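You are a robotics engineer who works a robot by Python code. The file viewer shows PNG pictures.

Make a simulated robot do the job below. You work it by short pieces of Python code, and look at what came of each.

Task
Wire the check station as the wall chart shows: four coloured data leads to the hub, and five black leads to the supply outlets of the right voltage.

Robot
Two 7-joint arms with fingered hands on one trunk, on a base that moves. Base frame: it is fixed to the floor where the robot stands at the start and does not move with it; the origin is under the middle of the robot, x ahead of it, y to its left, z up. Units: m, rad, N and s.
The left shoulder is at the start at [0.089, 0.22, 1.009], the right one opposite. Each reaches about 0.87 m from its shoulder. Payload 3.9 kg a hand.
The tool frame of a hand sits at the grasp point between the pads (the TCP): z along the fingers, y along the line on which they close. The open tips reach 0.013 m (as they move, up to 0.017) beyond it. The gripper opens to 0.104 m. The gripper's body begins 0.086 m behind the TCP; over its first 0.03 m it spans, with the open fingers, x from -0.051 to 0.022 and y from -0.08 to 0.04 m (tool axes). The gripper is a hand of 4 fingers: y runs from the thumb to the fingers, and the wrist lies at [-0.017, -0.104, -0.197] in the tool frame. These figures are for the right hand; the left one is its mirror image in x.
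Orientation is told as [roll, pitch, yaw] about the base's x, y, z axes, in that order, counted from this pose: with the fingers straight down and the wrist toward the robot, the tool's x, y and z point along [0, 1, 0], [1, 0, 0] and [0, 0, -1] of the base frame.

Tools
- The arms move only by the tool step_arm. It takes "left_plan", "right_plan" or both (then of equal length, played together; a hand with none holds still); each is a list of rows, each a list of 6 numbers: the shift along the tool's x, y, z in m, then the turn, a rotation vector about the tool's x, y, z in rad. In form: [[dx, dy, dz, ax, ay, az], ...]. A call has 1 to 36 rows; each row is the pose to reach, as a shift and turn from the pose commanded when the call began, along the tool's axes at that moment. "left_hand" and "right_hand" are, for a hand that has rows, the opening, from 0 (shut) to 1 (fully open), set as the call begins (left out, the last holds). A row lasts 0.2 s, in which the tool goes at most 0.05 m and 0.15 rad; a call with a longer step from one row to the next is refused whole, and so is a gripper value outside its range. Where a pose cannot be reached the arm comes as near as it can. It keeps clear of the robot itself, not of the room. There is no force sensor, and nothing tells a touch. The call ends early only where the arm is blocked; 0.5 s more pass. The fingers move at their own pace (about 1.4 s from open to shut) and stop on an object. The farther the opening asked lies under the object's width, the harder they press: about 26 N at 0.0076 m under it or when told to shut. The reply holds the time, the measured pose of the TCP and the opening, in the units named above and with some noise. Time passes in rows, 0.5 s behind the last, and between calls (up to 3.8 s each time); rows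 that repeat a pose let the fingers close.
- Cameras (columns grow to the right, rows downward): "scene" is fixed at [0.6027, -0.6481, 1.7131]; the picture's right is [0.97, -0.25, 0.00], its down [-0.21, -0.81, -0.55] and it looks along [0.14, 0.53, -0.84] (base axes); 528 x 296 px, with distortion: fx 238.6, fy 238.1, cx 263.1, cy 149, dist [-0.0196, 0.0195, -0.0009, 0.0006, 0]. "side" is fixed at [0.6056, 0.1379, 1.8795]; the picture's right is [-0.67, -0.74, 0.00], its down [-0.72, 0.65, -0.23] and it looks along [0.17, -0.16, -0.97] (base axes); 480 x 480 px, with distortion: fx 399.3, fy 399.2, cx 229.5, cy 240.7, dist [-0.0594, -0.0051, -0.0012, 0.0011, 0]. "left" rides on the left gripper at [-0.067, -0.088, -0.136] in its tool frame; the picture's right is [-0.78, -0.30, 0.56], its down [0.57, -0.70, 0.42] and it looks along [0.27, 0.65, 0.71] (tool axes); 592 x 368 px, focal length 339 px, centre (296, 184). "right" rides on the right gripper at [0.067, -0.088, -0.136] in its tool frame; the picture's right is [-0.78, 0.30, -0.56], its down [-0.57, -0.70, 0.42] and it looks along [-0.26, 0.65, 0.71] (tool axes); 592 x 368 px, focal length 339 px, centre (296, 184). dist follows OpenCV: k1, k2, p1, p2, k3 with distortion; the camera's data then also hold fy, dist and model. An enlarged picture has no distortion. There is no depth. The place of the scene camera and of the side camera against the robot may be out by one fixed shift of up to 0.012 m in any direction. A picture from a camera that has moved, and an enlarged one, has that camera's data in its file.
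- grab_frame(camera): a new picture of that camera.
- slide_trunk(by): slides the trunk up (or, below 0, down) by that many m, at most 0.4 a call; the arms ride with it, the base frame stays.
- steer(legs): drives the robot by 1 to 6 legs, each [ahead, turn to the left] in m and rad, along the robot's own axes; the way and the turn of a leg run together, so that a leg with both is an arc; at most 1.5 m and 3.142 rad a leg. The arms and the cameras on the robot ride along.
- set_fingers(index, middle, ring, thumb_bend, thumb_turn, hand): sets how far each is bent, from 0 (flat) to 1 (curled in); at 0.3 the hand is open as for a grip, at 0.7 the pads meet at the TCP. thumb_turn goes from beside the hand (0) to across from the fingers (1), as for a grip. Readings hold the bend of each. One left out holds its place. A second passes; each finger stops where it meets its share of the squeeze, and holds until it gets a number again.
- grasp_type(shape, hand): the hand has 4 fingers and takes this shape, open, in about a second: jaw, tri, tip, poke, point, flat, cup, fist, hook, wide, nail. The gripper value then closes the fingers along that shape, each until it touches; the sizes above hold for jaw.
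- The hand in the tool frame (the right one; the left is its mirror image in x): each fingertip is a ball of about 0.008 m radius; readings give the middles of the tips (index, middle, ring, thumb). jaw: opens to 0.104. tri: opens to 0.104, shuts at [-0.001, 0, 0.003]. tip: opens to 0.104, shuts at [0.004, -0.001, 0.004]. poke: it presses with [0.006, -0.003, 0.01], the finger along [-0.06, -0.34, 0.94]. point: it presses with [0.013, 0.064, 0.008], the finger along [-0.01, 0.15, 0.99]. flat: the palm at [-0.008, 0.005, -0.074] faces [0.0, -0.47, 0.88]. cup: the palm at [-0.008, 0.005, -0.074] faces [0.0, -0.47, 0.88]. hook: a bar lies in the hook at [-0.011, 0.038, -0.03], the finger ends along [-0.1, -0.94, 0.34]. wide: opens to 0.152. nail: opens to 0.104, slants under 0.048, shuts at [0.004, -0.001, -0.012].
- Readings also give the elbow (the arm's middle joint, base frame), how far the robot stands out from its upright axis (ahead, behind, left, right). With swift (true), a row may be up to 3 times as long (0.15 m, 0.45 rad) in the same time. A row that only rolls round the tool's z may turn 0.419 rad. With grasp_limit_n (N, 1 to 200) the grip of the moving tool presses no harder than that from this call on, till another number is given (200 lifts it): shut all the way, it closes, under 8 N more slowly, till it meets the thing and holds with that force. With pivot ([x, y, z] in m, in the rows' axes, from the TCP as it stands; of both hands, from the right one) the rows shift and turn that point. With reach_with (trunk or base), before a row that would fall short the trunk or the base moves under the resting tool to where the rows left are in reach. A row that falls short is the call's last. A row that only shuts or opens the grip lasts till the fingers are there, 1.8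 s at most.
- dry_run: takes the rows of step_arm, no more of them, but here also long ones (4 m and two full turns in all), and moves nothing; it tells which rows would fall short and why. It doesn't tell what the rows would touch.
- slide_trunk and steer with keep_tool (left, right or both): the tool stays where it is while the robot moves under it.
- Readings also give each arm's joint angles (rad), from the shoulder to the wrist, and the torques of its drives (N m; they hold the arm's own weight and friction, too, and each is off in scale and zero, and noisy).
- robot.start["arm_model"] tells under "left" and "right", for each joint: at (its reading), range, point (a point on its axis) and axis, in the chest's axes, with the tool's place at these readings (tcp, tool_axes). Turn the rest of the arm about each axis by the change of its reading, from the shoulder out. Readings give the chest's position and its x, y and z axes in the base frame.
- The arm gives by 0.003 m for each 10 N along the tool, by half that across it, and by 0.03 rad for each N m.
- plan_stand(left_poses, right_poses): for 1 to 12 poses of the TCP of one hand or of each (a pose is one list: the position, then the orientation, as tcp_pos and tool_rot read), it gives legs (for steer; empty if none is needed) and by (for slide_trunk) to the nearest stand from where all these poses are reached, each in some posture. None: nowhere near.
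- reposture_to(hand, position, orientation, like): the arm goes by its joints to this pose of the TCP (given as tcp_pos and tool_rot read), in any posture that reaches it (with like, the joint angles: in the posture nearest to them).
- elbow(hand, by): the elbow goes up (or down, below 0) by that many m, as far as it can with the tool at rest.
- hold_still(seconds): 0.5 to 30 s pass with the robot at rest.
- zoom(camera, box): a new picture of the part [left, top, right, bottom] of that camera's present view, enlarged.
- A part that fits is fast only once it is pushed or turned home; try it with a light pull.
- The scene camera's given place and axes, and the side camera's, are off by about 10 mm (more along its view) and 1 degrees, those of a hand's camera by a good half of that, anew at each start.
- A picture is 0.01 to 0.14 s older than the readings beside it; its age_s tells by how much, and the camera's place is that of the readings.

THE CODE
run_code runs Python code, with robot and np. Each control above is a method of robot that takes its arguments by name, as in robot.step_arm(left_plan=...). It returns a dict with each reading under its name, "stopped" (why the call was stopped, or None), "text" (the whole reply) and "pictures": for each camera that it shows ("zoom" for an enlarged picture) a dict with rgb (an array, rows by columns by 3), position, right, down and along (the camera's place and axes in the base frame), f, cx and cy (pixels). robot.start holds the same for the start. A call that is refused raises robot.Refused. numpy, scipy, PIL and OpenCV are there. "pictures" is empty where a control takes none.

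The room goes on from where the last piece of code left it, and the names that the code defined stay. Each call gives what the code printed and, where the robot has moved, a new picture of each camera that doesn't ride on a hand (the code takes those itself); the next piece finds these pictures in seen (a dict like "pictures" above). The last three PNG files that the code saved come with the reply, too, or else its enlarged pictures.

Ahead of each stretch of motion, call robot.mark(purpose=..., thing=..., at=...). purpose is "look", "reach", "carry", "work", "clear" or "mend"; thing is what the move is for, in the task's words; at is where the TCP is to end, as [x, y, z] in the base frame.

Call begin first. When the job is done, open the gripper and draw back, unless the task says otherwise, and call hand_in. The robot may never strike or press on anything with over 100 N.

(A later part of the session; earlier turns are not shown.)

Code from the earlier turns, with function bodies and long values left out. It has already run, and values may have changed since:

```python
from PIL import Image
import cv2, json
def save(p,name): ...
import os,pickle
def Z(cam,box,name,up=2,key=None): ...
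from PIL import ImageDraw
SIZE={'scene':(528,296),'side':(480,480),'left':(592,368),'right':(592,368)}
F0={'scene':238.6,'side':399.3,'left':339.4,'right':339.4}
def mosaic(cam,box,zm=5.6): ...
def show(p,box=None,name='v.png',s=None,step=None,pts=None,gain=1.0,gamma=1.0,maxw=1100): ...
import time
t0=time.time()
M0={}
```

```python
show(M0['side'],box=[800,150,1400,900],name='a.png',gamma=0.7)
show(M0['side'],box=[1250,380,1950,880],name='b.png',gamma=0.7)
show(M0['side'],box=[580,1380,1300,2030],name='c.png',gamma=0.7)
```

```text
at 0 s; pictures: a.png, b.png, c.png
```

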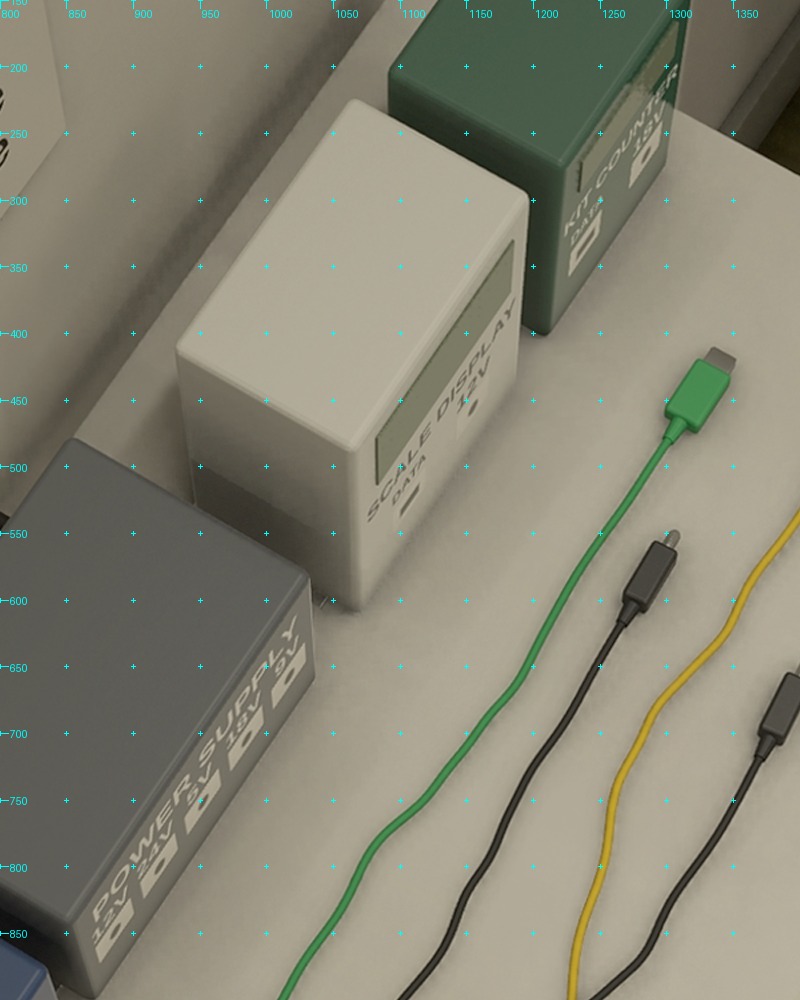

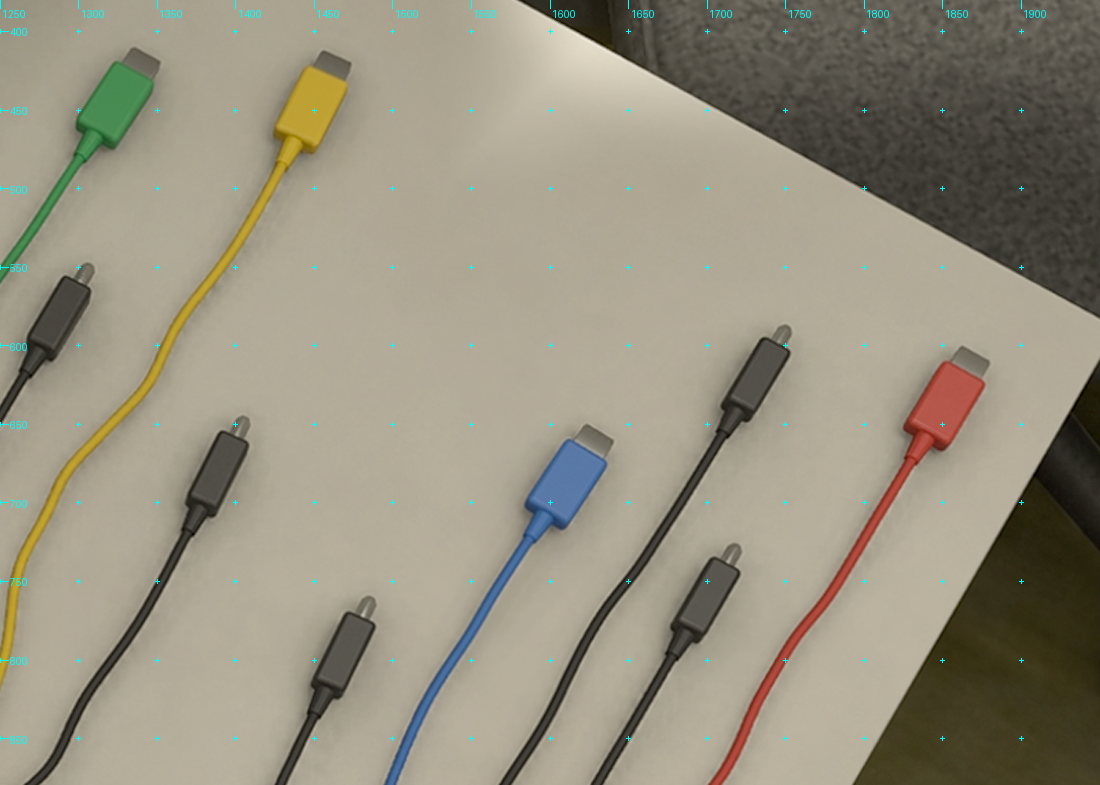

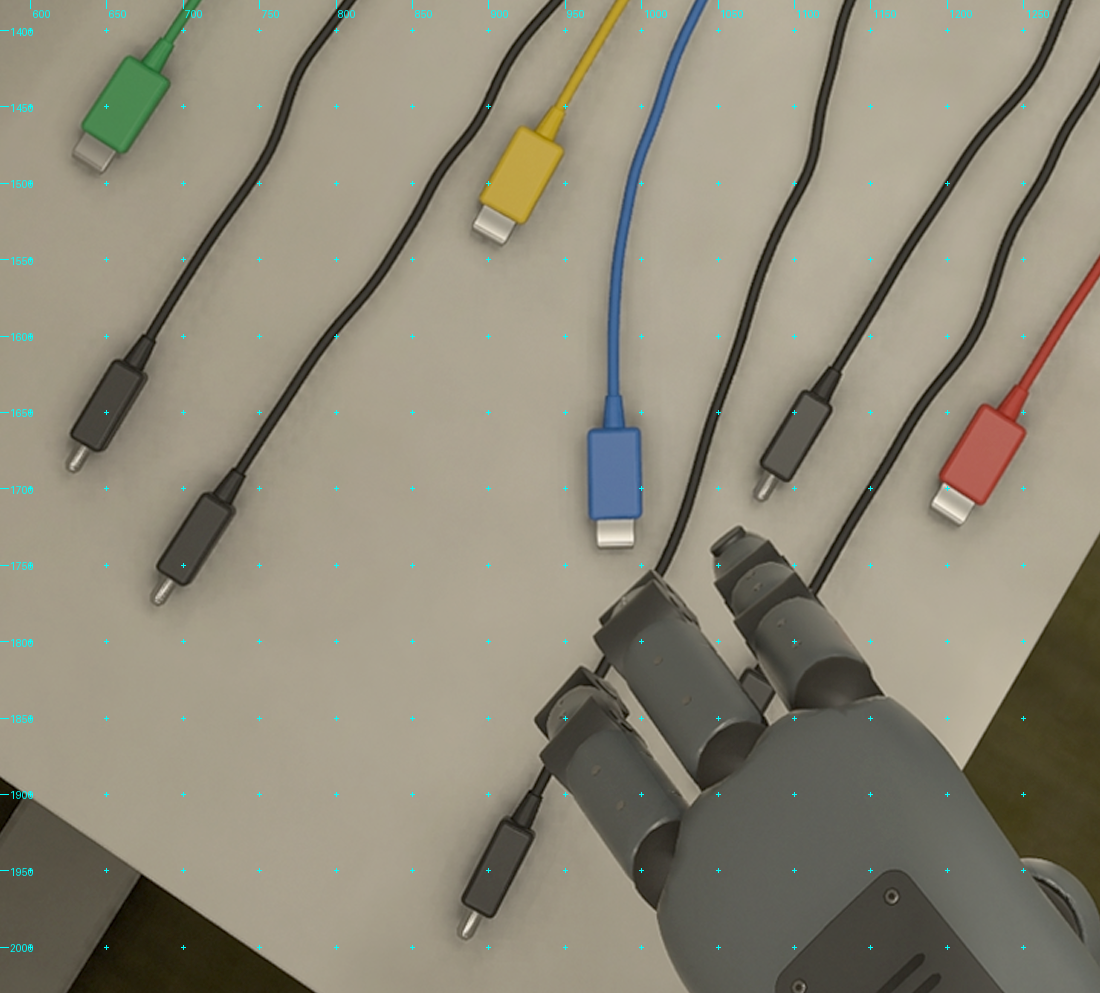

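```python
show(M0['scene'],box=[140,270,500,540],name='a.png',gamma=0.7)
show(M0['scene'],box=[480,760,920,1220],name='b.png',gamma=0.7)
show(M0['left'],box=[480,880,1750,1900],name='c.png',gamma=0.7)
```

```text
at 0 s; pictures: a.png, b.png, c.png
```

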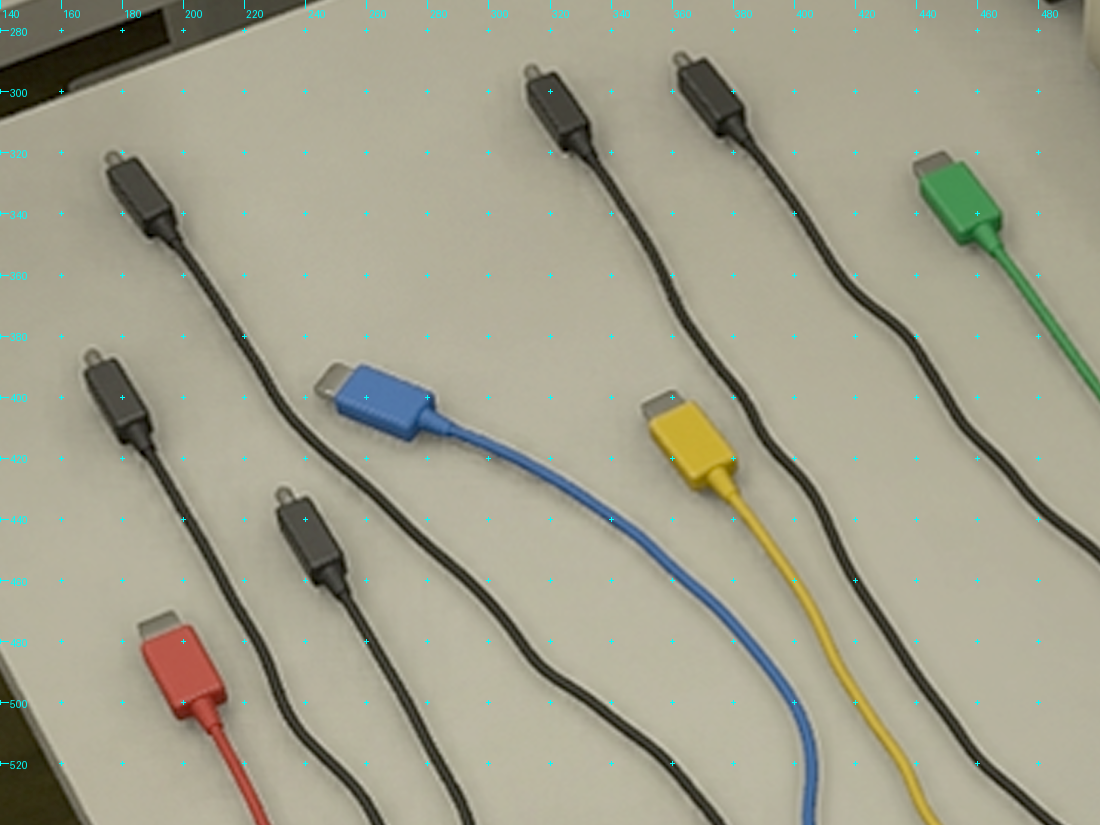

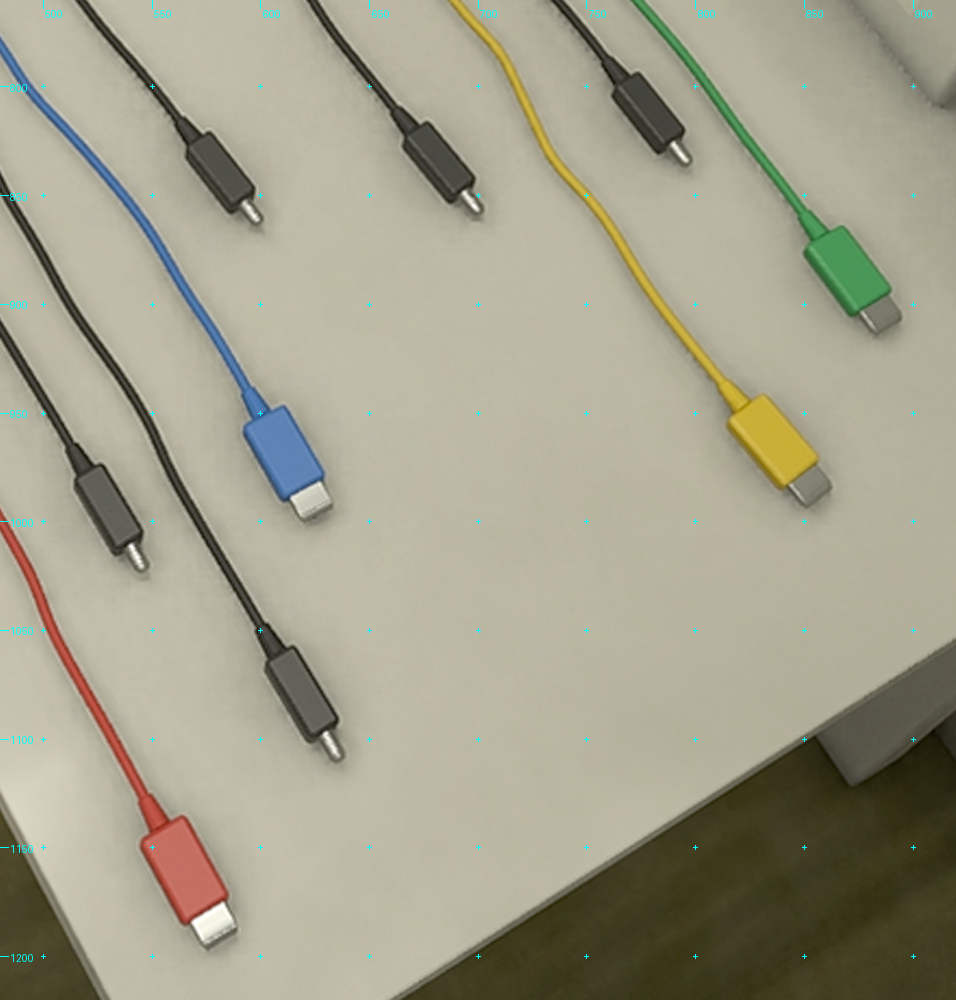

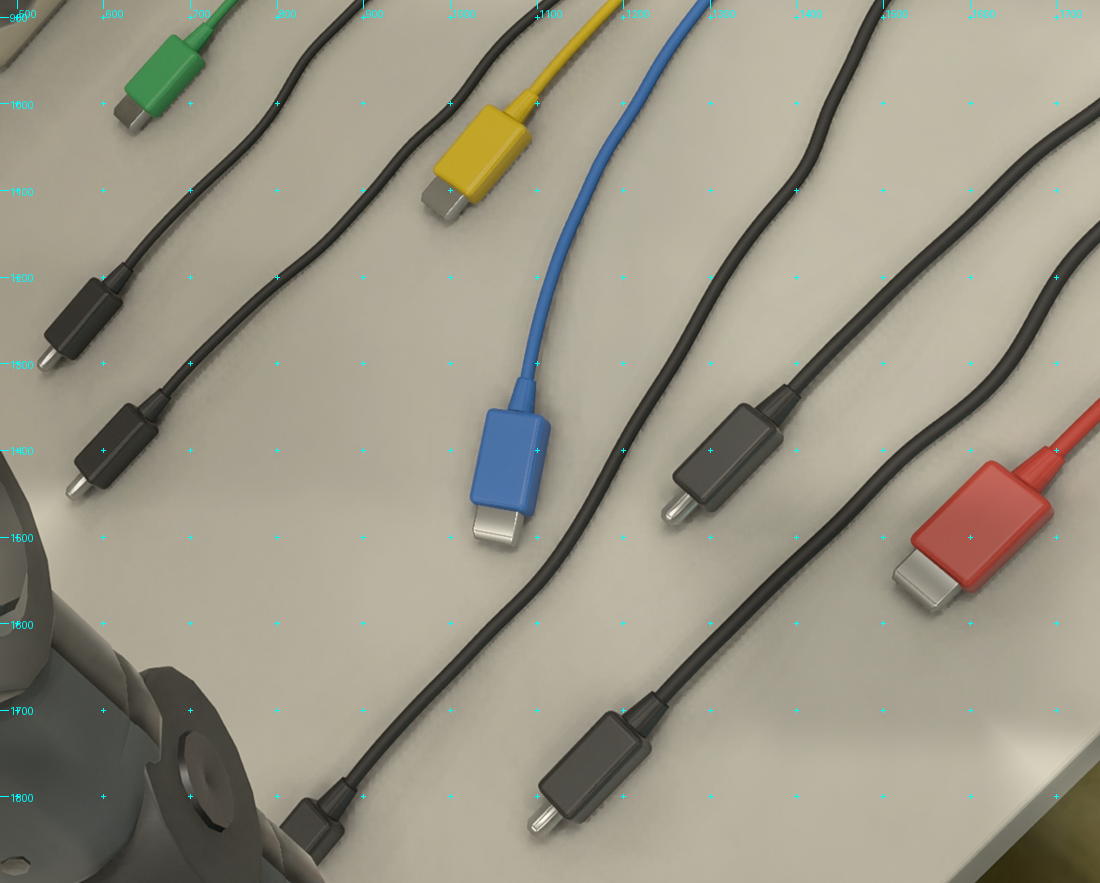

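```python
from scipy.spatial.transform import Rotation as Rot
from scipy.optimize import least_squares
from scipy import ndimage as ndi
np.set_printoptions(precision=4,suppress=True,linewidth=160)
def blob(p,uv,rad=14):
    g=p['rgb'].astype(float).mean(2); u,v=int(round(uv[0])),int(round(uv[1]))
    sub=g[v-rad:v+rad+1,u-rad:u+rad+1]
    sub=ndi.zoom(sub,4,order=3,grid_mode=True,mode='nearest'); c=(rad+0.5)*4-0.5
    ci=int(c); w=sub[ci-8:ci+9,ci-8:ci+9]; iy,ix=np.unravel_index(np.argmin(w),w.shape); lo=w.min()
    hi=np.percentile(sub[ci-rad*3:ci+rad*3,ci-rad*3:ci+rad*3],85)
    for fr in (0.5,0.4,0.3,0.2):
        lab,n=ndi.label(sub<lo+fr*(hi-lo)); m=lab==lab[ci-8+iy,ci-8+ix]
        if not(m[0].any() or m[-1].any() or m[:,0].any() or m[:,-1].any()): break
    else: return np.array(uv,float),False
    yy,xx=np.nonzero(m); return np.array([u+(xx.mean()-c)/4,v+(yy.mean()-c)/4]),True
so={'left':dict(H1=(775,503),H2=(841,427),H3=(907,352),H4=(974,277),H5=(1042,201),P12=(1166,62),T24=(589,714)),
'right':dict(P12=(1187,71),P24=(1276,127),P5=(1361,180),P18=(1443,232),P9=(1521,281),DD=(1729,412),D12=(1833,475),CD=(2005,584)),
'scene':dict(SD=(447.5,200.5),S9=(470,229),TD=(513.5,282.5),T24=(538.5,313),H1=(588,375),H2=(605.5,397),H3=(624,419.5),H4=(643,443),H5=(662.5,466),P12=(698.5,510.5),P24=(719,536.5),P5=(740,563),P18=(762,589.5),P9=(784,617.5),DD=(852,702),D12=(891.5,750),CD=(967.5,844),C18=(1011.5,898.5)),
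'side':dict(SD=(359,1620),S9=(418,1532),TD=(526,1376),T24=(583,1291),H1=(686,1140),H2=(721,1088),H3=(756,1037),H4=(791,986),H5=(825,936),P12=(886,848),P24=(919,799),P5=(952,751),P18=(985,703),P9=(1017,656),DD=(1107,525),D12=(1155,455),CD=(1239,332),C18=(1284,268))}
OBS={c:{} for c in so}
for c in so:
    for k,uv in so[c].items():
        q,ok=blob(M0[c],uv,rad={'left':28,'right':28,'scene':11,'side':15}[c])
        if np.linalg.norm(q-uv)>2.5: ok=False; q=np.array(uv,float)
        OBS[c][k]=(q,0.4 if ok else 1.0)
        print(c,k,q-uv,ok)
def add(c,box,s,d,sig):
    for k,v in d.items(): OBS[c][k]=(np.array(box)+np.array(v)/s,sig)
add('side',(580,1380),1100/720,dict(bGL=(168,41),bK1L=(150,338),bK2L=(239,473),bYL=(559,111),bBL=(614,396),bK4L=(835,371),bRL=(1022,388),bK3L=(536,794),tK1L=(71,469),tK2L=(156,603),tK4L=(760,499),tK3L=(463,937)),1.0)
add('side',(1250,380),1100/700,dict(bGR=(80,157),bYR=(283,163),bK1R=(27,372),bK2R=(189,531),bK3R=(314,715),bBR=(531,537),bK4R=(723,432),bK5R=(674,654),bRR=(912,460),tK1R=(90,264),tK2R=(245,417),tK3R=(371,598),tK4R=(786,326),tK5R=(737,545)),1.0)
add('scene',(140,270),1100/360,dict(bGL=(996,251),bK1L=(748,143),bK2L=(591,159),bYL=(729,495),bBL=(452,430),bK3L=(176,242),bK4L=(343,594),bK5L=(149,451),bRL=(215,728)),1.0)
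add('scene',(480,760),1000/460,dict(bGR=(805,213),bK1R=(609,60),bK2R=(398,110),bK3R=(182,120),bYR=(724,382),bBR=(248,391),bK5R=(73,447),bK4R=(262,626),bRR=(145,798),tK1R=(689,162),tK2R=(481,212),tK3R=(261,223),tK5R=(146,570),tK4R=(341,760)),1.0)
add('left',(480,880),1100/1270,dict(bGL=(208,28),bK1L=(128,267),bK2L=(166,394),bYL=(534,94),bBL=(527,380),bK4L=(795,390),bK5L=(662,698),bRL=(1057,453),bK3L=(351,783),tK1L=(41,367),tK2L=(69,496),tK4L=(667,521),tK5L=(532,831)),2.0)
show(M0['right'],box=[1450,600,2000,1400],name='a.png',gamma=0.7)
show(M0['side'],box=[950,2050,1150,2250],name='b.png',gamma=0.7,s=3)
show(M0['side'],box=[1850,500,2028,700],name='c.png',gamma=0.7,s=3)
```

```text
left H1 [-0.7197  1.255 ] True
left H2 [0. 0.] False
left H3 [-0.5333  2.4356] True
left H4 [-0.3951  1.4289] True
left H5 [-0.7914  1.0109] True
left P12 [-0.6636 -0.2537] True
left T24 [-0.7866  0.6309] True
right P12 [-0.3972  0.1064] True
right P24 [-0.6267 -0.2074] True
right P5 [-0.564   0.0337] True
right P18 [-0.9908 -0.7161] True
right P9 [-0.6458 -0.6157] True
right DD [-0.3162 -1.1856] True
right D12 [-1.1854  0.5558] True
right CD [-0.4351 -0.119 ] True
scene SD [-0.6372 -0.1761] True
scene S9 [-0.3199 -0.4545] True
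scene TD [-0.5317 -0.1132] True
scene T24 [-0.3874  0.4791] True
scene H1 [-0.8007 -0.747 ] True
scene H2 [-0.2662 -0.5969] True
scene H3 [-0.4849 -0.5002] True
scene H4 [-0.7167 -0.7998] True
scene H5 [-0.8963  0.066 ] True
scene P12 [-0.8063  0.2317] True
scene P24 [-0.6086 -0.1214] True
scene P5 [-0.2858 -0.3178] True
scene P18 [-0.497   0.2228] True
scene P9 [-0.0702 -0.0727] True
scene DD [ 0.0017 -0.448 ] True
scene D12 [-0.5527 -0.1694] True
scene CD [-1.0894 -0.9558] True
scene C18 [-0.7846 -0.5006] True
side SD [-0.8776  0.4562] True
side S9 [0.5006 0.2228] True
side TD [-0.7009  0.0793] True
side T24 [-0.4085  1.0484] True
side H1 [0.4338 0.3903] True
side H2 [0.7298 0.5383] True
side H3 [0.7338 0.3713] True
side H4 [0.2066 1.002 ] True
side H5 [0.4583 0.9233] True
side P12 [0.233  0.0791] True
side P24 [0.4514 0.4907] True
side P5 [0.2053 0.3081] True
side P18 [-0.3722  0.8791] True
side P9 [-0.3083  0.9485] True
side DD [-0.1084 -0.1522] True
side D12 [-0.571   0.4705] True
side CD [-0.1864  0.4126] True
side C18 [ 0.309 -2.099] True
at 0 s; pictures: a.png, b.png, c.png
```

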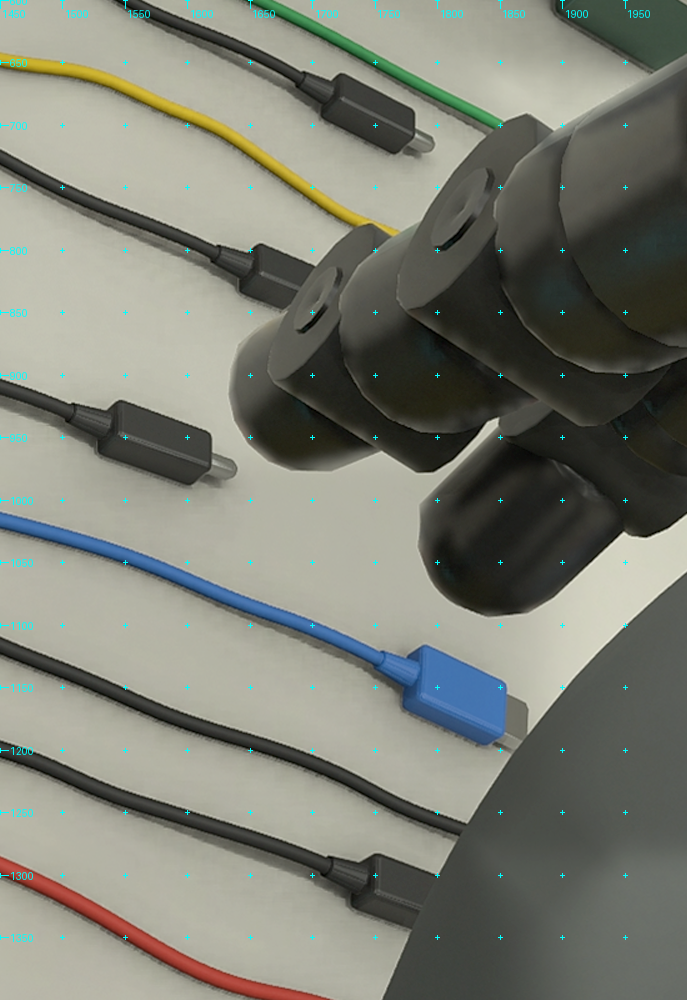

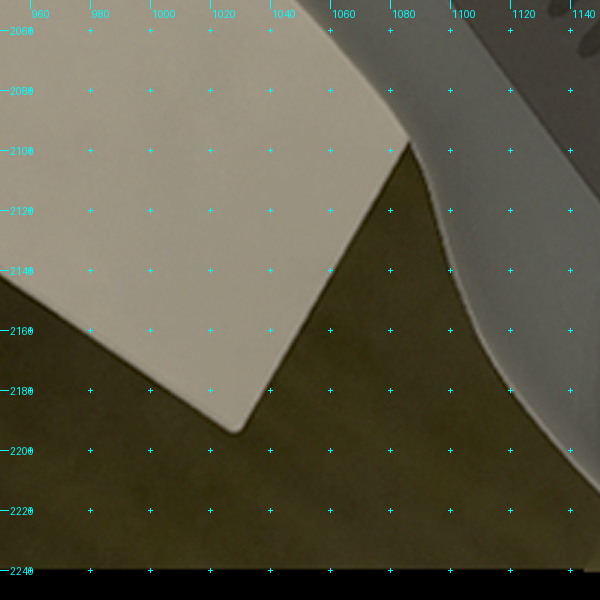

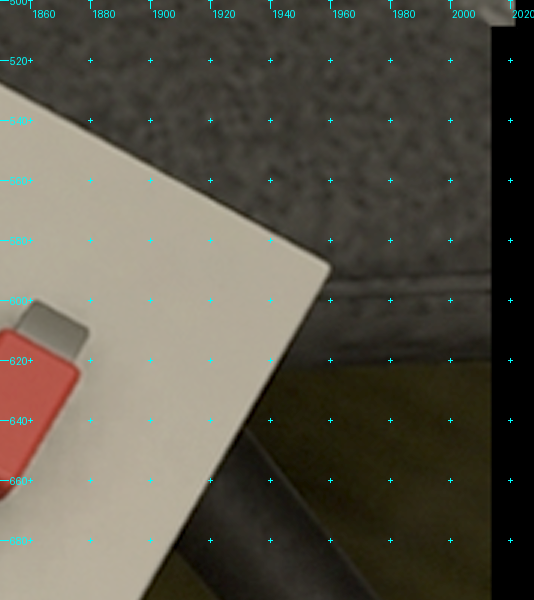

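```python
add('right',(1450,600),1.25,dict(bK1R=(301,78),bK2R=(216,254),bK3R=(72,412),bBR=(379,658),bK5R=(327,866),tK1R=(433,146),tK3R=(236,472)),2.0)
def Rcam(p):
    R=np.array([p['right'],p['down'],p['along']]).T; U,_,V=np.linalg.svd(R); return U@V
CAL={c:np.zeros(6) for c in SIZE}   # camera-frame shift, rotation vector
def pose(p,cal=None):
    c=CAL[p['cam']] if cal is None else cal
    R=Rcam(p); return p['position']+R@c[:3], R@Rot.from_rotvec(c[3:6]).as_matrix()
def proj(p,X,cal=None):
    o,R=pose(p,cal); q=(np.asarray(X)-o)@R
    return np.stack([p['cx']+p['f']*q[...,0]/q[...,2],p['cy']+p['f']*q[...,1]/q[...,2]],-1)
def ray(p,uv,cal=None):
    o,R=pose(p,cal); d=R@np.array([(uv[0]-p['cx'])/p['f'],(uv[1]-p['cy'])/p['f'],1]); return o,d/np.linalg.norm(d)
def tri(rays):
    A=np.zeros((3,3)); b=np.zeros(3)
    for o,d in rays:
        P=np.eye(3)-np.outer(d,d); A+=P; b+=P@o
    return np.linalg.solve(A,b)
def onz(p,uv,z):
    o,d=ray(p,uv); return o+d*(z-o[2])/d[2]
cams=['scene','side','left','right']
names=sorted({k for c in OBS for k in OBS[c] if sum(k in OBS[e] for e in OBS)>=2})
X0=np.array([tri([ray(M0[c],OBS[c][k][0]) for c in cams if k in OBS[c]]) for k in names])
def res(x):
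    cal=x[:24].reshape(4,6); X=x[26:].reshape(-1,3); r=[]
    for i,c in enumerate(cams):
        ks=[j for j,k in enumerate(names) if k in OBS[c]]
        uv=np.array([OBS[c][names[j]][0] for j in ks]); sg=np.array([OBS[c][names[j]][1] for j in ks])
        r.append(((proj(M0[c],X[ks],cal[i])-uv)/sg[:,None]).ravel())
        s=(0.011,0.012) if i<2 else (0.004,0.007)
        r.append(cal[i,:3]/s[0]); r.append(cal[i,3:]/s[1])
    r.append(np.array([(X[j,2]-x[24])/0.0008 for j,k in enumerate(names) if k[0] in 'bt']))
    return np.concatenate(r)
x0=np.r_[np.zeros(24),0.75,0,X0.ravel()]
s=least_squares(res,x0,loss='soft_l1',x_scale=0.001)
print(np.sqrt(np.mean(s.fun**2)),s.x[24])
for i,c in enumerate(cams): CAL[c]=s.x[:24].reshape(4,6)[i].copy(); print(c,CAL[c])
PT=dict(zip(names,s.x[26:].reshape(-1,3)))
for k in names: print(k,PT[k],[ (c,np.round(proj(M0[c],PT[k])-OBS[c][k][0],1).tolist()) for c in cams if k in OBS[c]])
```

```text
0.34619672145569674 0.7565563487665173
scene [ 0.0043  0.0118 -0.0044  0.0013 -0.0059 -0.0065]
side [0.0049 0.0003 0.0167 0.0032 0.0075 0.0086]
left [ 0.0003  0.0042  0.0015 -0.0015 -0.0012  0.0047]
right [ 0.0029 -0.0032 -0.0021  0.0059  0.0023  0.0007]
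C18 [ 1.0568 -0.4266  0.7901] [('scene', [-0.0, 0.0]), ('side', [-0.0, -0.0])]
CD [ 1.0442 -0.3806  0.7902] [('scene', [-0.1, -0.0]), ('side', [-0.0, -0.1]), ('right', [-0.0, 0.0])]
D12 [ 1.0214 -0.2974  0.7902] [('scene', [0.1, -0.0]), ('side', [0.1, 0.0]), ('right', [-0.0, -0.0])]
DD [ 1.0088 -0.2516  0.7903] [('scene', [0.1, -0.0]), ('side', [0.0, 0.1]), ('right', [0.0, -0.0])]
H1 [0.9056 0.1239 0.7903] [('scene', [0.0, 0.0]), ('side', [0.0, 0.0]), ('left', [-0.0, -0.0])]
H2 [0.9137 0.0941 0.7907] [('scene', [-0.0, -0.1]), ('side', [0.3, -0.3]), ('left', [-0.9, 1.5])]
H3 [0.9219 0.0648 0.7904] [('scene', [0.0, 0.0]), ('side', [-0.1, 0.1]), ('left', [0.1, -0.1])]
H4 [0.93   0.0352 0.7905] [('scene', [-0.0, 0.0]), ('side', [0.0, -0.0]), ('left', [-0.0, 0.0])]
H5 [0.9381 0.0056 0.7904] [('scene', [-0.0, -0.0]), ('side', [-0.1, 0.0]), ('left', [0.1, -0.0])]
P12 [ 0.9528 -0.0479  0.7904] [('scene', [-0.0, -0.1]), ('side', [0.0, -0.1]), ('left', [0.0, 0.0]), ('right', [-0.0, -0.0])]
P18 [ 0.9772 -0.1368  0.7903] [('scene', [0.1, -0.0]), ('side', [0.0, 0.1]), ('right', [0.0, 0.0])]
P24 [ 0.9609 -0.0776  0.7904] [('scene', [-0.0, -0.0]), ('side', [0.0, -0.0]), ('right', [-0.0, 0.0])]
P5 [ 0.9691 -0.1072  0.7904] [('scene', [0.0, -0.0]), ('side', [-0.0, 0.1]), ('right', [0.1, 0.0])]
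P9 [ 0.9854 -0.1665  0.7903] [('scene', [0.1, 0.0]), ('side', [0.0, 0.1]), ('right', [-0.0, -0.0])]
S9 [0.8468 0.3376 0.7908] [('scene', [-0.1, 0.0]), ('side', [-0.0, -0.0])]
SD [0.8343 0.3833 0.791 ] [('scene', [-0.0, 0.0]), ('side', [-0.0, -0.0])]
T24 [0.8823 0.2089 0.7902] [('scene', [0.1, 0.2]), ('side', [0.0, 0.1]), ('left', [-0.0, -0.1])]
TD [0.8696 0.2546 0.7905] [('scene', [0.0, -0.0]), ('side', [0.0, 0.0])]
bBL [0.6323 0.1773 0.7563] [('scene', [-0.4, -0.6]), ('side', [-0.0, -0.1]), ('left', [0.2, -0.3])]
bBR [ 0.7653 -0.3741  0.7563] [('scene', [-0.0, -0.6]), ('side', [-0.2, 0.1]), ('right', [1.3, 0.8])]
bGL [0.8115 0.2089 0.7561] [('scene', [-0.0, -0.3]), ('side', [0.0, 0.6]), ('left', [0.1, -2.4])]
bGR [ 0.9701 -0.3601  0.7562] [('scene', [-0.6, -0.3]), ('side', [0.1, -0.6])]
bK1L [0.7445 0.2729 0.7565] [('scene', [-0.5, 0.0]), ('side', [-0.2, 0.1]), ('left', [0.4, -0.6])]
bK1R [ 0.9241 -0.2901  0.7567] [('scene', [-0.9, 0.3]), ('side', [-0.7, -0.1]), ('right', [0.8, 0.5])]
bK2L [0.6944 0.2787 0.7563] [('scene', [-0.4, -0.3]), ('side', [0.1, -0.3]), ('left', [-0.3, 0.2])]
bK2R [ 0.845  -0.2904  0.7566] [('scene', [-0.7, 0.4]), ('side', [-0.4, -0.2]), ('right', [0.3, -0.2])]
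bK3L [0.5609 0.2736 0.7568] [('scene', [0.2, 0.2]), ('side', [-0.1, -0.2]), ('left', [0.1, 0.6])]
bK3R [ 0.77   -0.2757  0.7566] [('scene', [-0.6, 0.2]), ('side', [-0.1, -0.8]), ('right', [-1.0, -0.2])]
bK4L [0.5908 0.1207 0.7567] [('scene', [0.3, 0.2]), ('side', [0.7, -0.4]), ('left', [-1.4, 1.0])]
bK4R [ 0.7476 -0.4493  0.7568] [('scene', [0.4, 0.2]), ('side', [-0.0, 0.4])]
bK5L [0.5418 0.1896 0.7567] [('scene', [0.3, 0.3]), ('left', [-0.1, 0.3])]
bK5R [ 0.7034 -0.379   0.7567] [('scene', [0.0, 0.3]), ('side', [-0.4, 0.4]), ('right', [0.6, 0.2])]
bRL [0.547  0.0814 0.7563] [('scene', [0.1, -0.2]), ('side', [0.3, 0.3]), ('left', [-0.2, -0.6])]
bRR [ 0.6972 -0.4899  0.7563] [('scene', [0.0, -0.4]), ('side', [0.3, -0.2])]
bYL [0.7098 0.1308 0.7565] [('scene', [0.3, -0.0]), ('side', [0.6, -0.1]), ('left', [-1.2, 0.3])]
bYR [ 0.9206 -0.4099  0.7567] [('scene', [-0.1, 0.2]), ('side', [-0.1, -0.0])]
tK1L [0.7308 0.3166 0.7567] [('side', [-0.1, -0.0]), ('left', [0.3, 0.2])]
tK1R [ 0.9381 -0.3339  0.7568] [('scene', [0.2, 0.7]), ('side', [-0.0, 0.2]), ('right', [-0.4, -0.7])]
tK2L [0.6823 0.323  0.7569] [('side', [-0.4, -0.0]), ('left', [1.1, 0.4])]
tK2R [ 0.8616 -0.3335  0.7567] [('scene', [0.1, 0.1]), ('side', [-0.1, 0.1])]
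tK3R [ 0.7863 -0.3191  0.7566] [('scene', [-0.2, 0.2]), ('side', [0.3, -0.5]), ('right', [-1.7, -0.6])]
tK4L [0.5784 0.165  0.7567] [('side', [-0.8, 0.3]), ('left', [1.7, -0.4])]
tK4R [ 0.76   -0.494   0.7565] [('scene', [0.6, -0.2]), ('side', [0.3, 0.3])]
tK5R [ 0.7161 -0.4232  0.7566] [('scene', [0.0, 0.1]), ('side', [-0.0, 0.0])]
at 0 s; pictures: none, as the robot has not moved
```

```python
SN=['SD','S9','TD','T24','H1','H2','H3','H4','H5','P12','P24','P5','P18','P9','DD','D12','CD','C18']
A=np.array([PT[k] for k in SN]); c=A.mean(0); d=np.linalg.svd(A[:,:2]-c[:2])[2][0]; d*=np.sign(d[1])
TH=np.arctan2(-d[0],d[1]); print(np.degrees(TH))
RT=Rot.from_euler('z',TH).as_matrix()   # columns u,v,z
toT=lambda X: np.asarray(X)@RT
toB=lambda X: np.asarray(X)@RT.T
for k in SN: print(k,toT(PT[k]))
for k in names:
    if k[0]=='b': print(k,toT(PT[k]))
def rect(p,O,ex,ey,w,h,res):
    xs=np.arange(int(w/res))*res; ys=np.arange(int(h/res))*res
    X=O+xs[None,:,None]*ex+ys[:,None,None]*ey
    uv=proj(p,X).astype(np.float32)
    return cv2.remap(p['rgb'],uv[...,0],uv[...,1],cv2.INTER_CUBIC)
U,V,Zz=RT[:,0],RT[:,1],np.array([0,0,1.])
# top view of the table, picture right = -v, down = -u ; 1 px = 1 mm
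im=rect(M0['side'],toB([1.05,0.25,0.753]),-V,-U,1.05,0.6,0.001)
show(dict(rgb=im),name='a.png',s=1,gamma=0.7)
c=PT['bRL']+np.array([0,0,0.0045]); a=rect(M0['left'],c+0.055*V+0.02*U,-V,-U,0.06,0.04,0.0001)
c=PT['bK4L']+np.array([0,0,0.0055]); b=rect(M0['left'],c+0.055*V+0.02*U,-V,-U,0.06,0.04,0.0001)
show(dict(rgb=np.vstack([a,b])),name='b.png',gamma=0.7,s=1.25)
im=rect(M0['left'],PT['H1']+0.03*V+0.06*Zz,-V,-Zz,0.22,0.11,0.0002)
show(dict(rgb=im),name='c.png',gamma=0.7,s=1)
```

```text
15.363834414160321
SD [0.906  0.1486 0.791 ]
S9 [0.906  0.1012 0.7908]
TD [0.906  0.0151 0.7905]
T24 [ 0.9061 -0.0323  0.7902]
H1 [ 0.9061 -0.1204  0.7903]
H2 [ 0.906  -0.1513  0.7907]
H3 [ 0.9061 -0.1818  0.7904]
H4 [ 0.906  -0.2125  0.7905]
H5 [ 0.9061 -0.2431  0.7904]
P12 [ 0.906  -0.2986  0.7904]
P24 [ 0.906  -0.3294  0.7904]
P5 [ 0.9061 -0.3601  0.7904]
P18 [ 0.9061 -0.3909  0.7903]
P9 [ 0.9061 -0.4216  0.7903]
DD [ 0.9061 -0.5098  0.7903]
D12 [ 0.9061 -0.5574  0.7902]
CD [ 0.906  -0.6437  0.7902]
C18 [ 0.906  -0.6913  0.7901]
bBL [0.6567 0.0034 0.7563]
bBR [ 0.6388 -0.5635  0.7563]
bGL [ 0.8379 -0.0136  0.7561]
bGR [ 0.8401 -0.6042  0.7562]
bK1L [0.7902 0.0659 0.7565]
bK1R [ 0.8142 -0.5246  0.7567]
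bK2L [0.7434 0.0848 0.7563]
bK2R [ 0.7379 -0.504   0.7566]
bK3L [0.6133 0.1152 0.7568]
bK3R [ 0.6695 -0.4698  0.7566]
bK4L [ 0.6016 -0.0401  0.7567]
bK4R [ 0.6018 -0.6313  0.7568]
bK5L [0.5726 0.0393 0.7567]
bK5R [ 0.5779 -0.5519  0.7567]
bRL [ 0.549  -0.0665  0.7563]
bRR [ 0.5425 -0.6571  0.7563]
bYL [ 0.7191 -0.0619  0.7565]
bYR [ 0.7791 -0.6391  0.7567]
at 0 s; pictures: a.png, b.png, c.png
```

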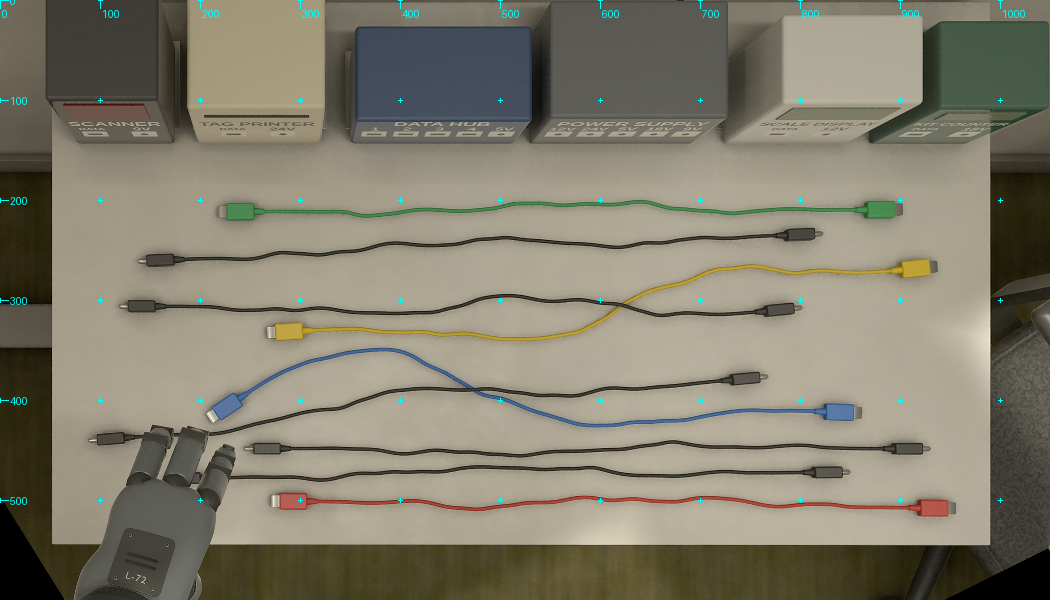

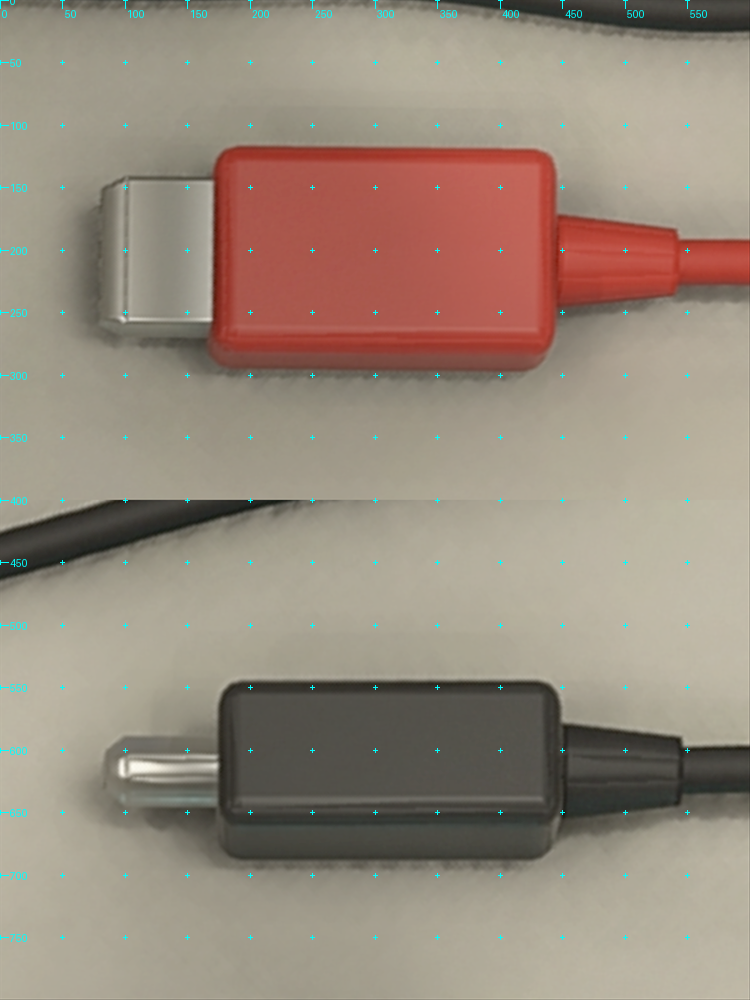

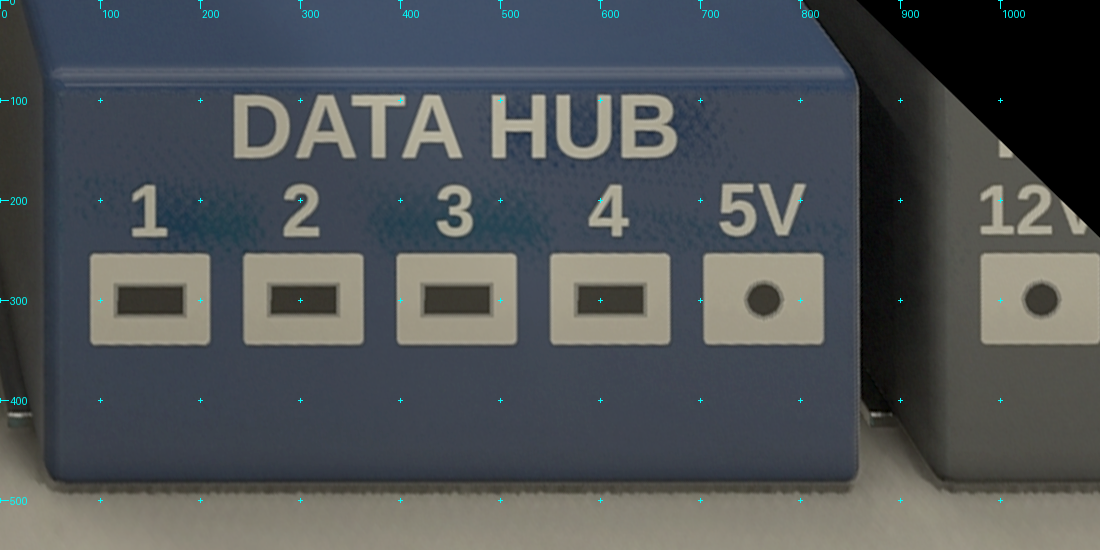

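```python
robot.mark(purpose='reach',thing='green data lead',at=[0.80,0.23,0.76])
r=robot.grasp_type(shape='tip',hand='right'); 
r=robot.grasp_type(shape='tip',hand='left'); print(r['text'])
pr=robot.grab_frame(camera='right')['pictures']['right']; save(pr,'r.png')
Z('scene',[150,130,238,179],'a.png'); Z('scene',[150,35,238,84],'b.png')
```

```text
clock: 1.8
left_tcp_pos: [0.5134, 0.181, 1.0579]
left_tool_rot: [0.0, 0.0, 0.0]
left_width: 0.0983
left_shape: tip
left_bend: [0.32, 0.9, 0.92, 0.3, 0.98]
left_fingertips: [[-0.0122, 0.0578, 0.0028], [0.0109, -0.0032, -0.0413], [0.0294, -0.008, -0.0496], [0.0005, -0.061, 0.001]]
left_joint angles: [1.14, 1.04, -0.305, 2.154, 1.237, -2.011, 1.026]
left_joint torques: [13.25, 5.37, 7.05, -0.71, -1.06, 0.44, 0.03]
left_elbow: [0.2998, 0.4206, 1.0003]
right_tcp_pos: [0.4819, -0.2472, 1.029]
right_tool_rot: [-0.002, 0.0, 0.001]
right_width: 0.0981
right_shape: tip
right_bend: [0.32, 0.93, 0.95, 0.3, 0.98]
right_fingertips: [[0.0119, 0.058, 0.0031], [-0.0111, -0.003, -0.0462], [-0.03, -0.0066, -0.0538], [-0.0004, -0.0604, 0.001]]
right_joint angles: [0.826, 1.122, -0.012, 2.288, 1.271, -2.007, 0.915]
right_joint torques: [16.48, 8.69, 9.81, 0.2, -1.18, 0.71, -0.1]
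right_elbow: [0.2516, -0.4546, 0.959]
trunk travel left (down, up): [-0.45, 0.49]
robot x, y, heading: [0.0034, 0.0024, 0.005]
stands out: [0.581, 0.235, 0.496, 0.536]
chest position: [-0.0002, -0.0006, 0.9963]
chest axes: [[1.0, 0.0, -0.0001], [0.0, 1.0, 0.0], [0.0001, 0.0, 1.0]]
None a.png 5.96 times;  1423.2 677.5 114.8 (296, 528, 3)
None b.png 5.96 times;  1423.2 678.0 684.5 (296, 528, 3)
at 2 s; pictures: scene, side, r.png, a.png, b.png
```

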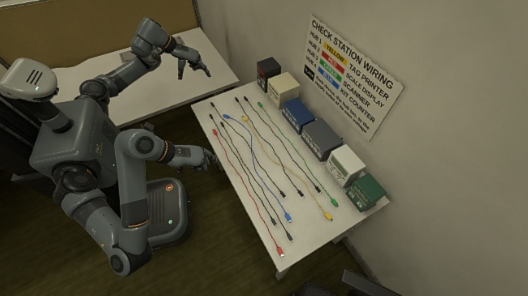

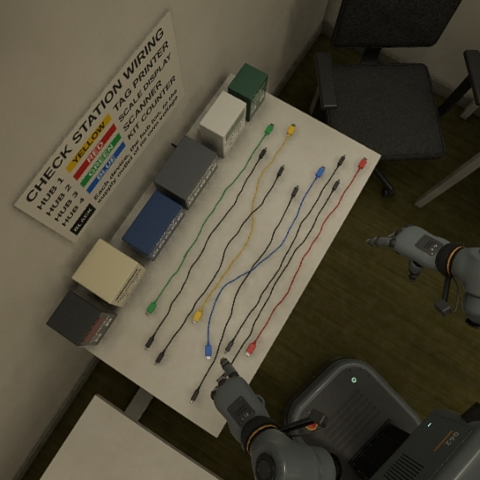

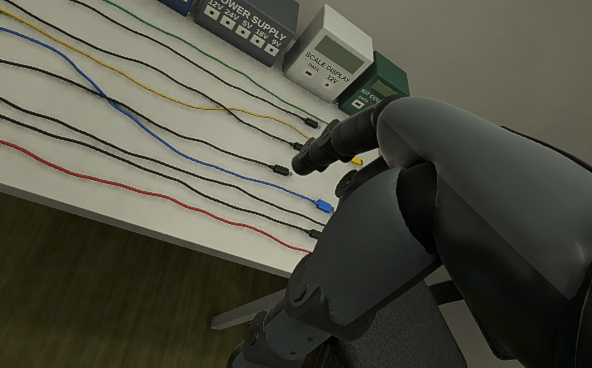

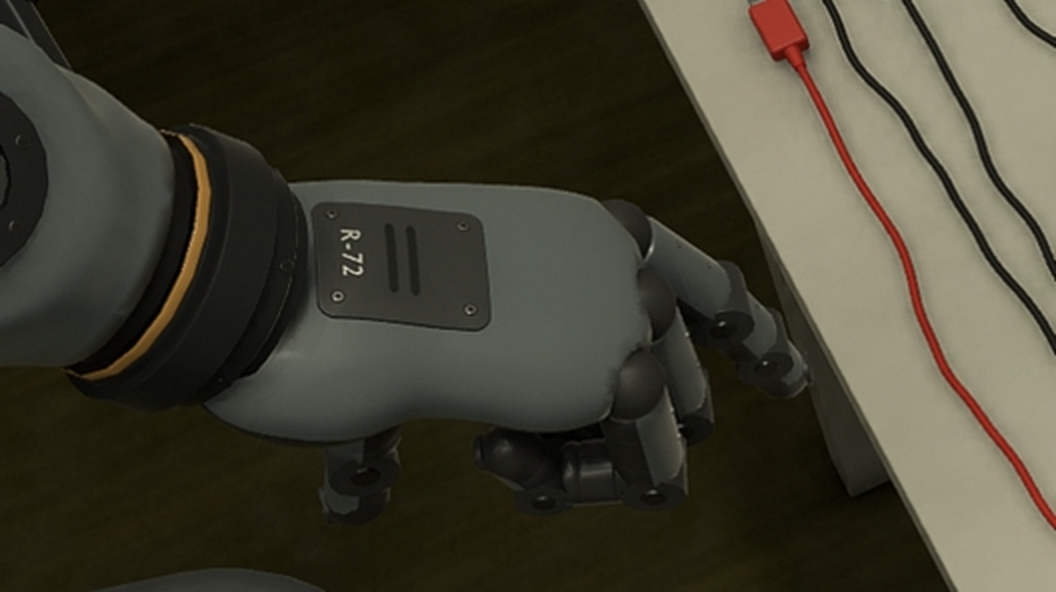

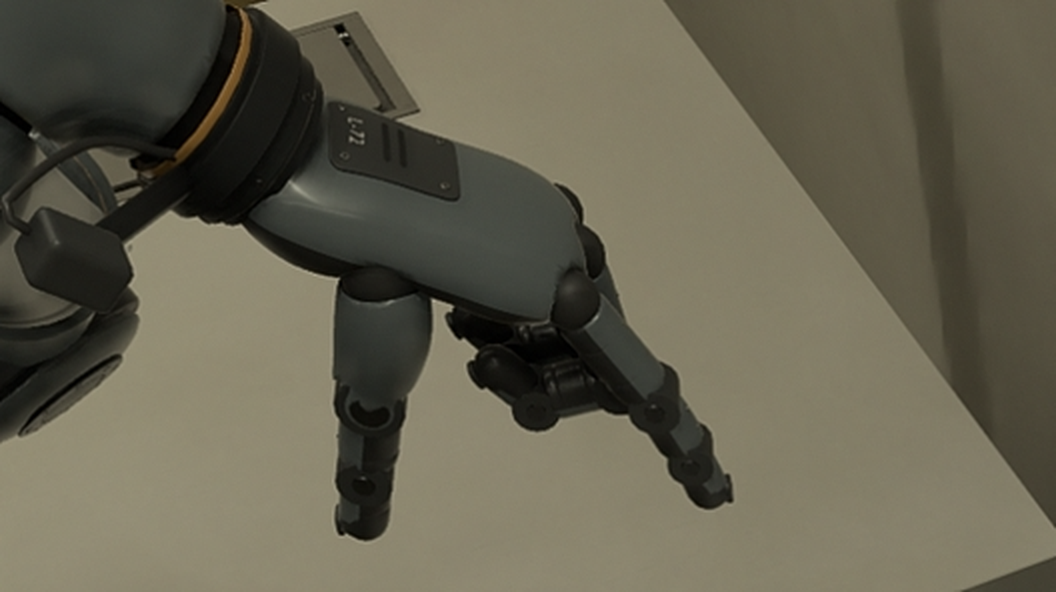

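```python
MS=mosaic('side',[0,0,480,480],zm=2.0); MC=mosaic('scene',[0,0,528,296],zm=2.0)
def grid(p,z,us,vs):
    d={}
    for u in us:
        for v in vs:
            X=toB([u,v,z]); o,R=pose(p)
            if (X-o)@R[:,2]>0.1: d['%.1f,%.1f'%(u,v)]=proj(p,X)
    return d
us=np.arange(-0.4,1.11,0.2); vs=np.arange(-1.6,1.01,0.2)
show(MS,name='a.png',gamma=0.55,pts=grid(MS,0,us,vs)); show(MC,name='b.png',gamma=0.55,pts=grid(MC,0,us,vs))
print(toT(pose(MS)[0]),toT(pose(MC)[0]))
```

```text
[ 0.6184 -0.0332  1.8632] [ 0.4071 -0.7974  1.7103]
at 2 s; pictures: a.png, b.png
```

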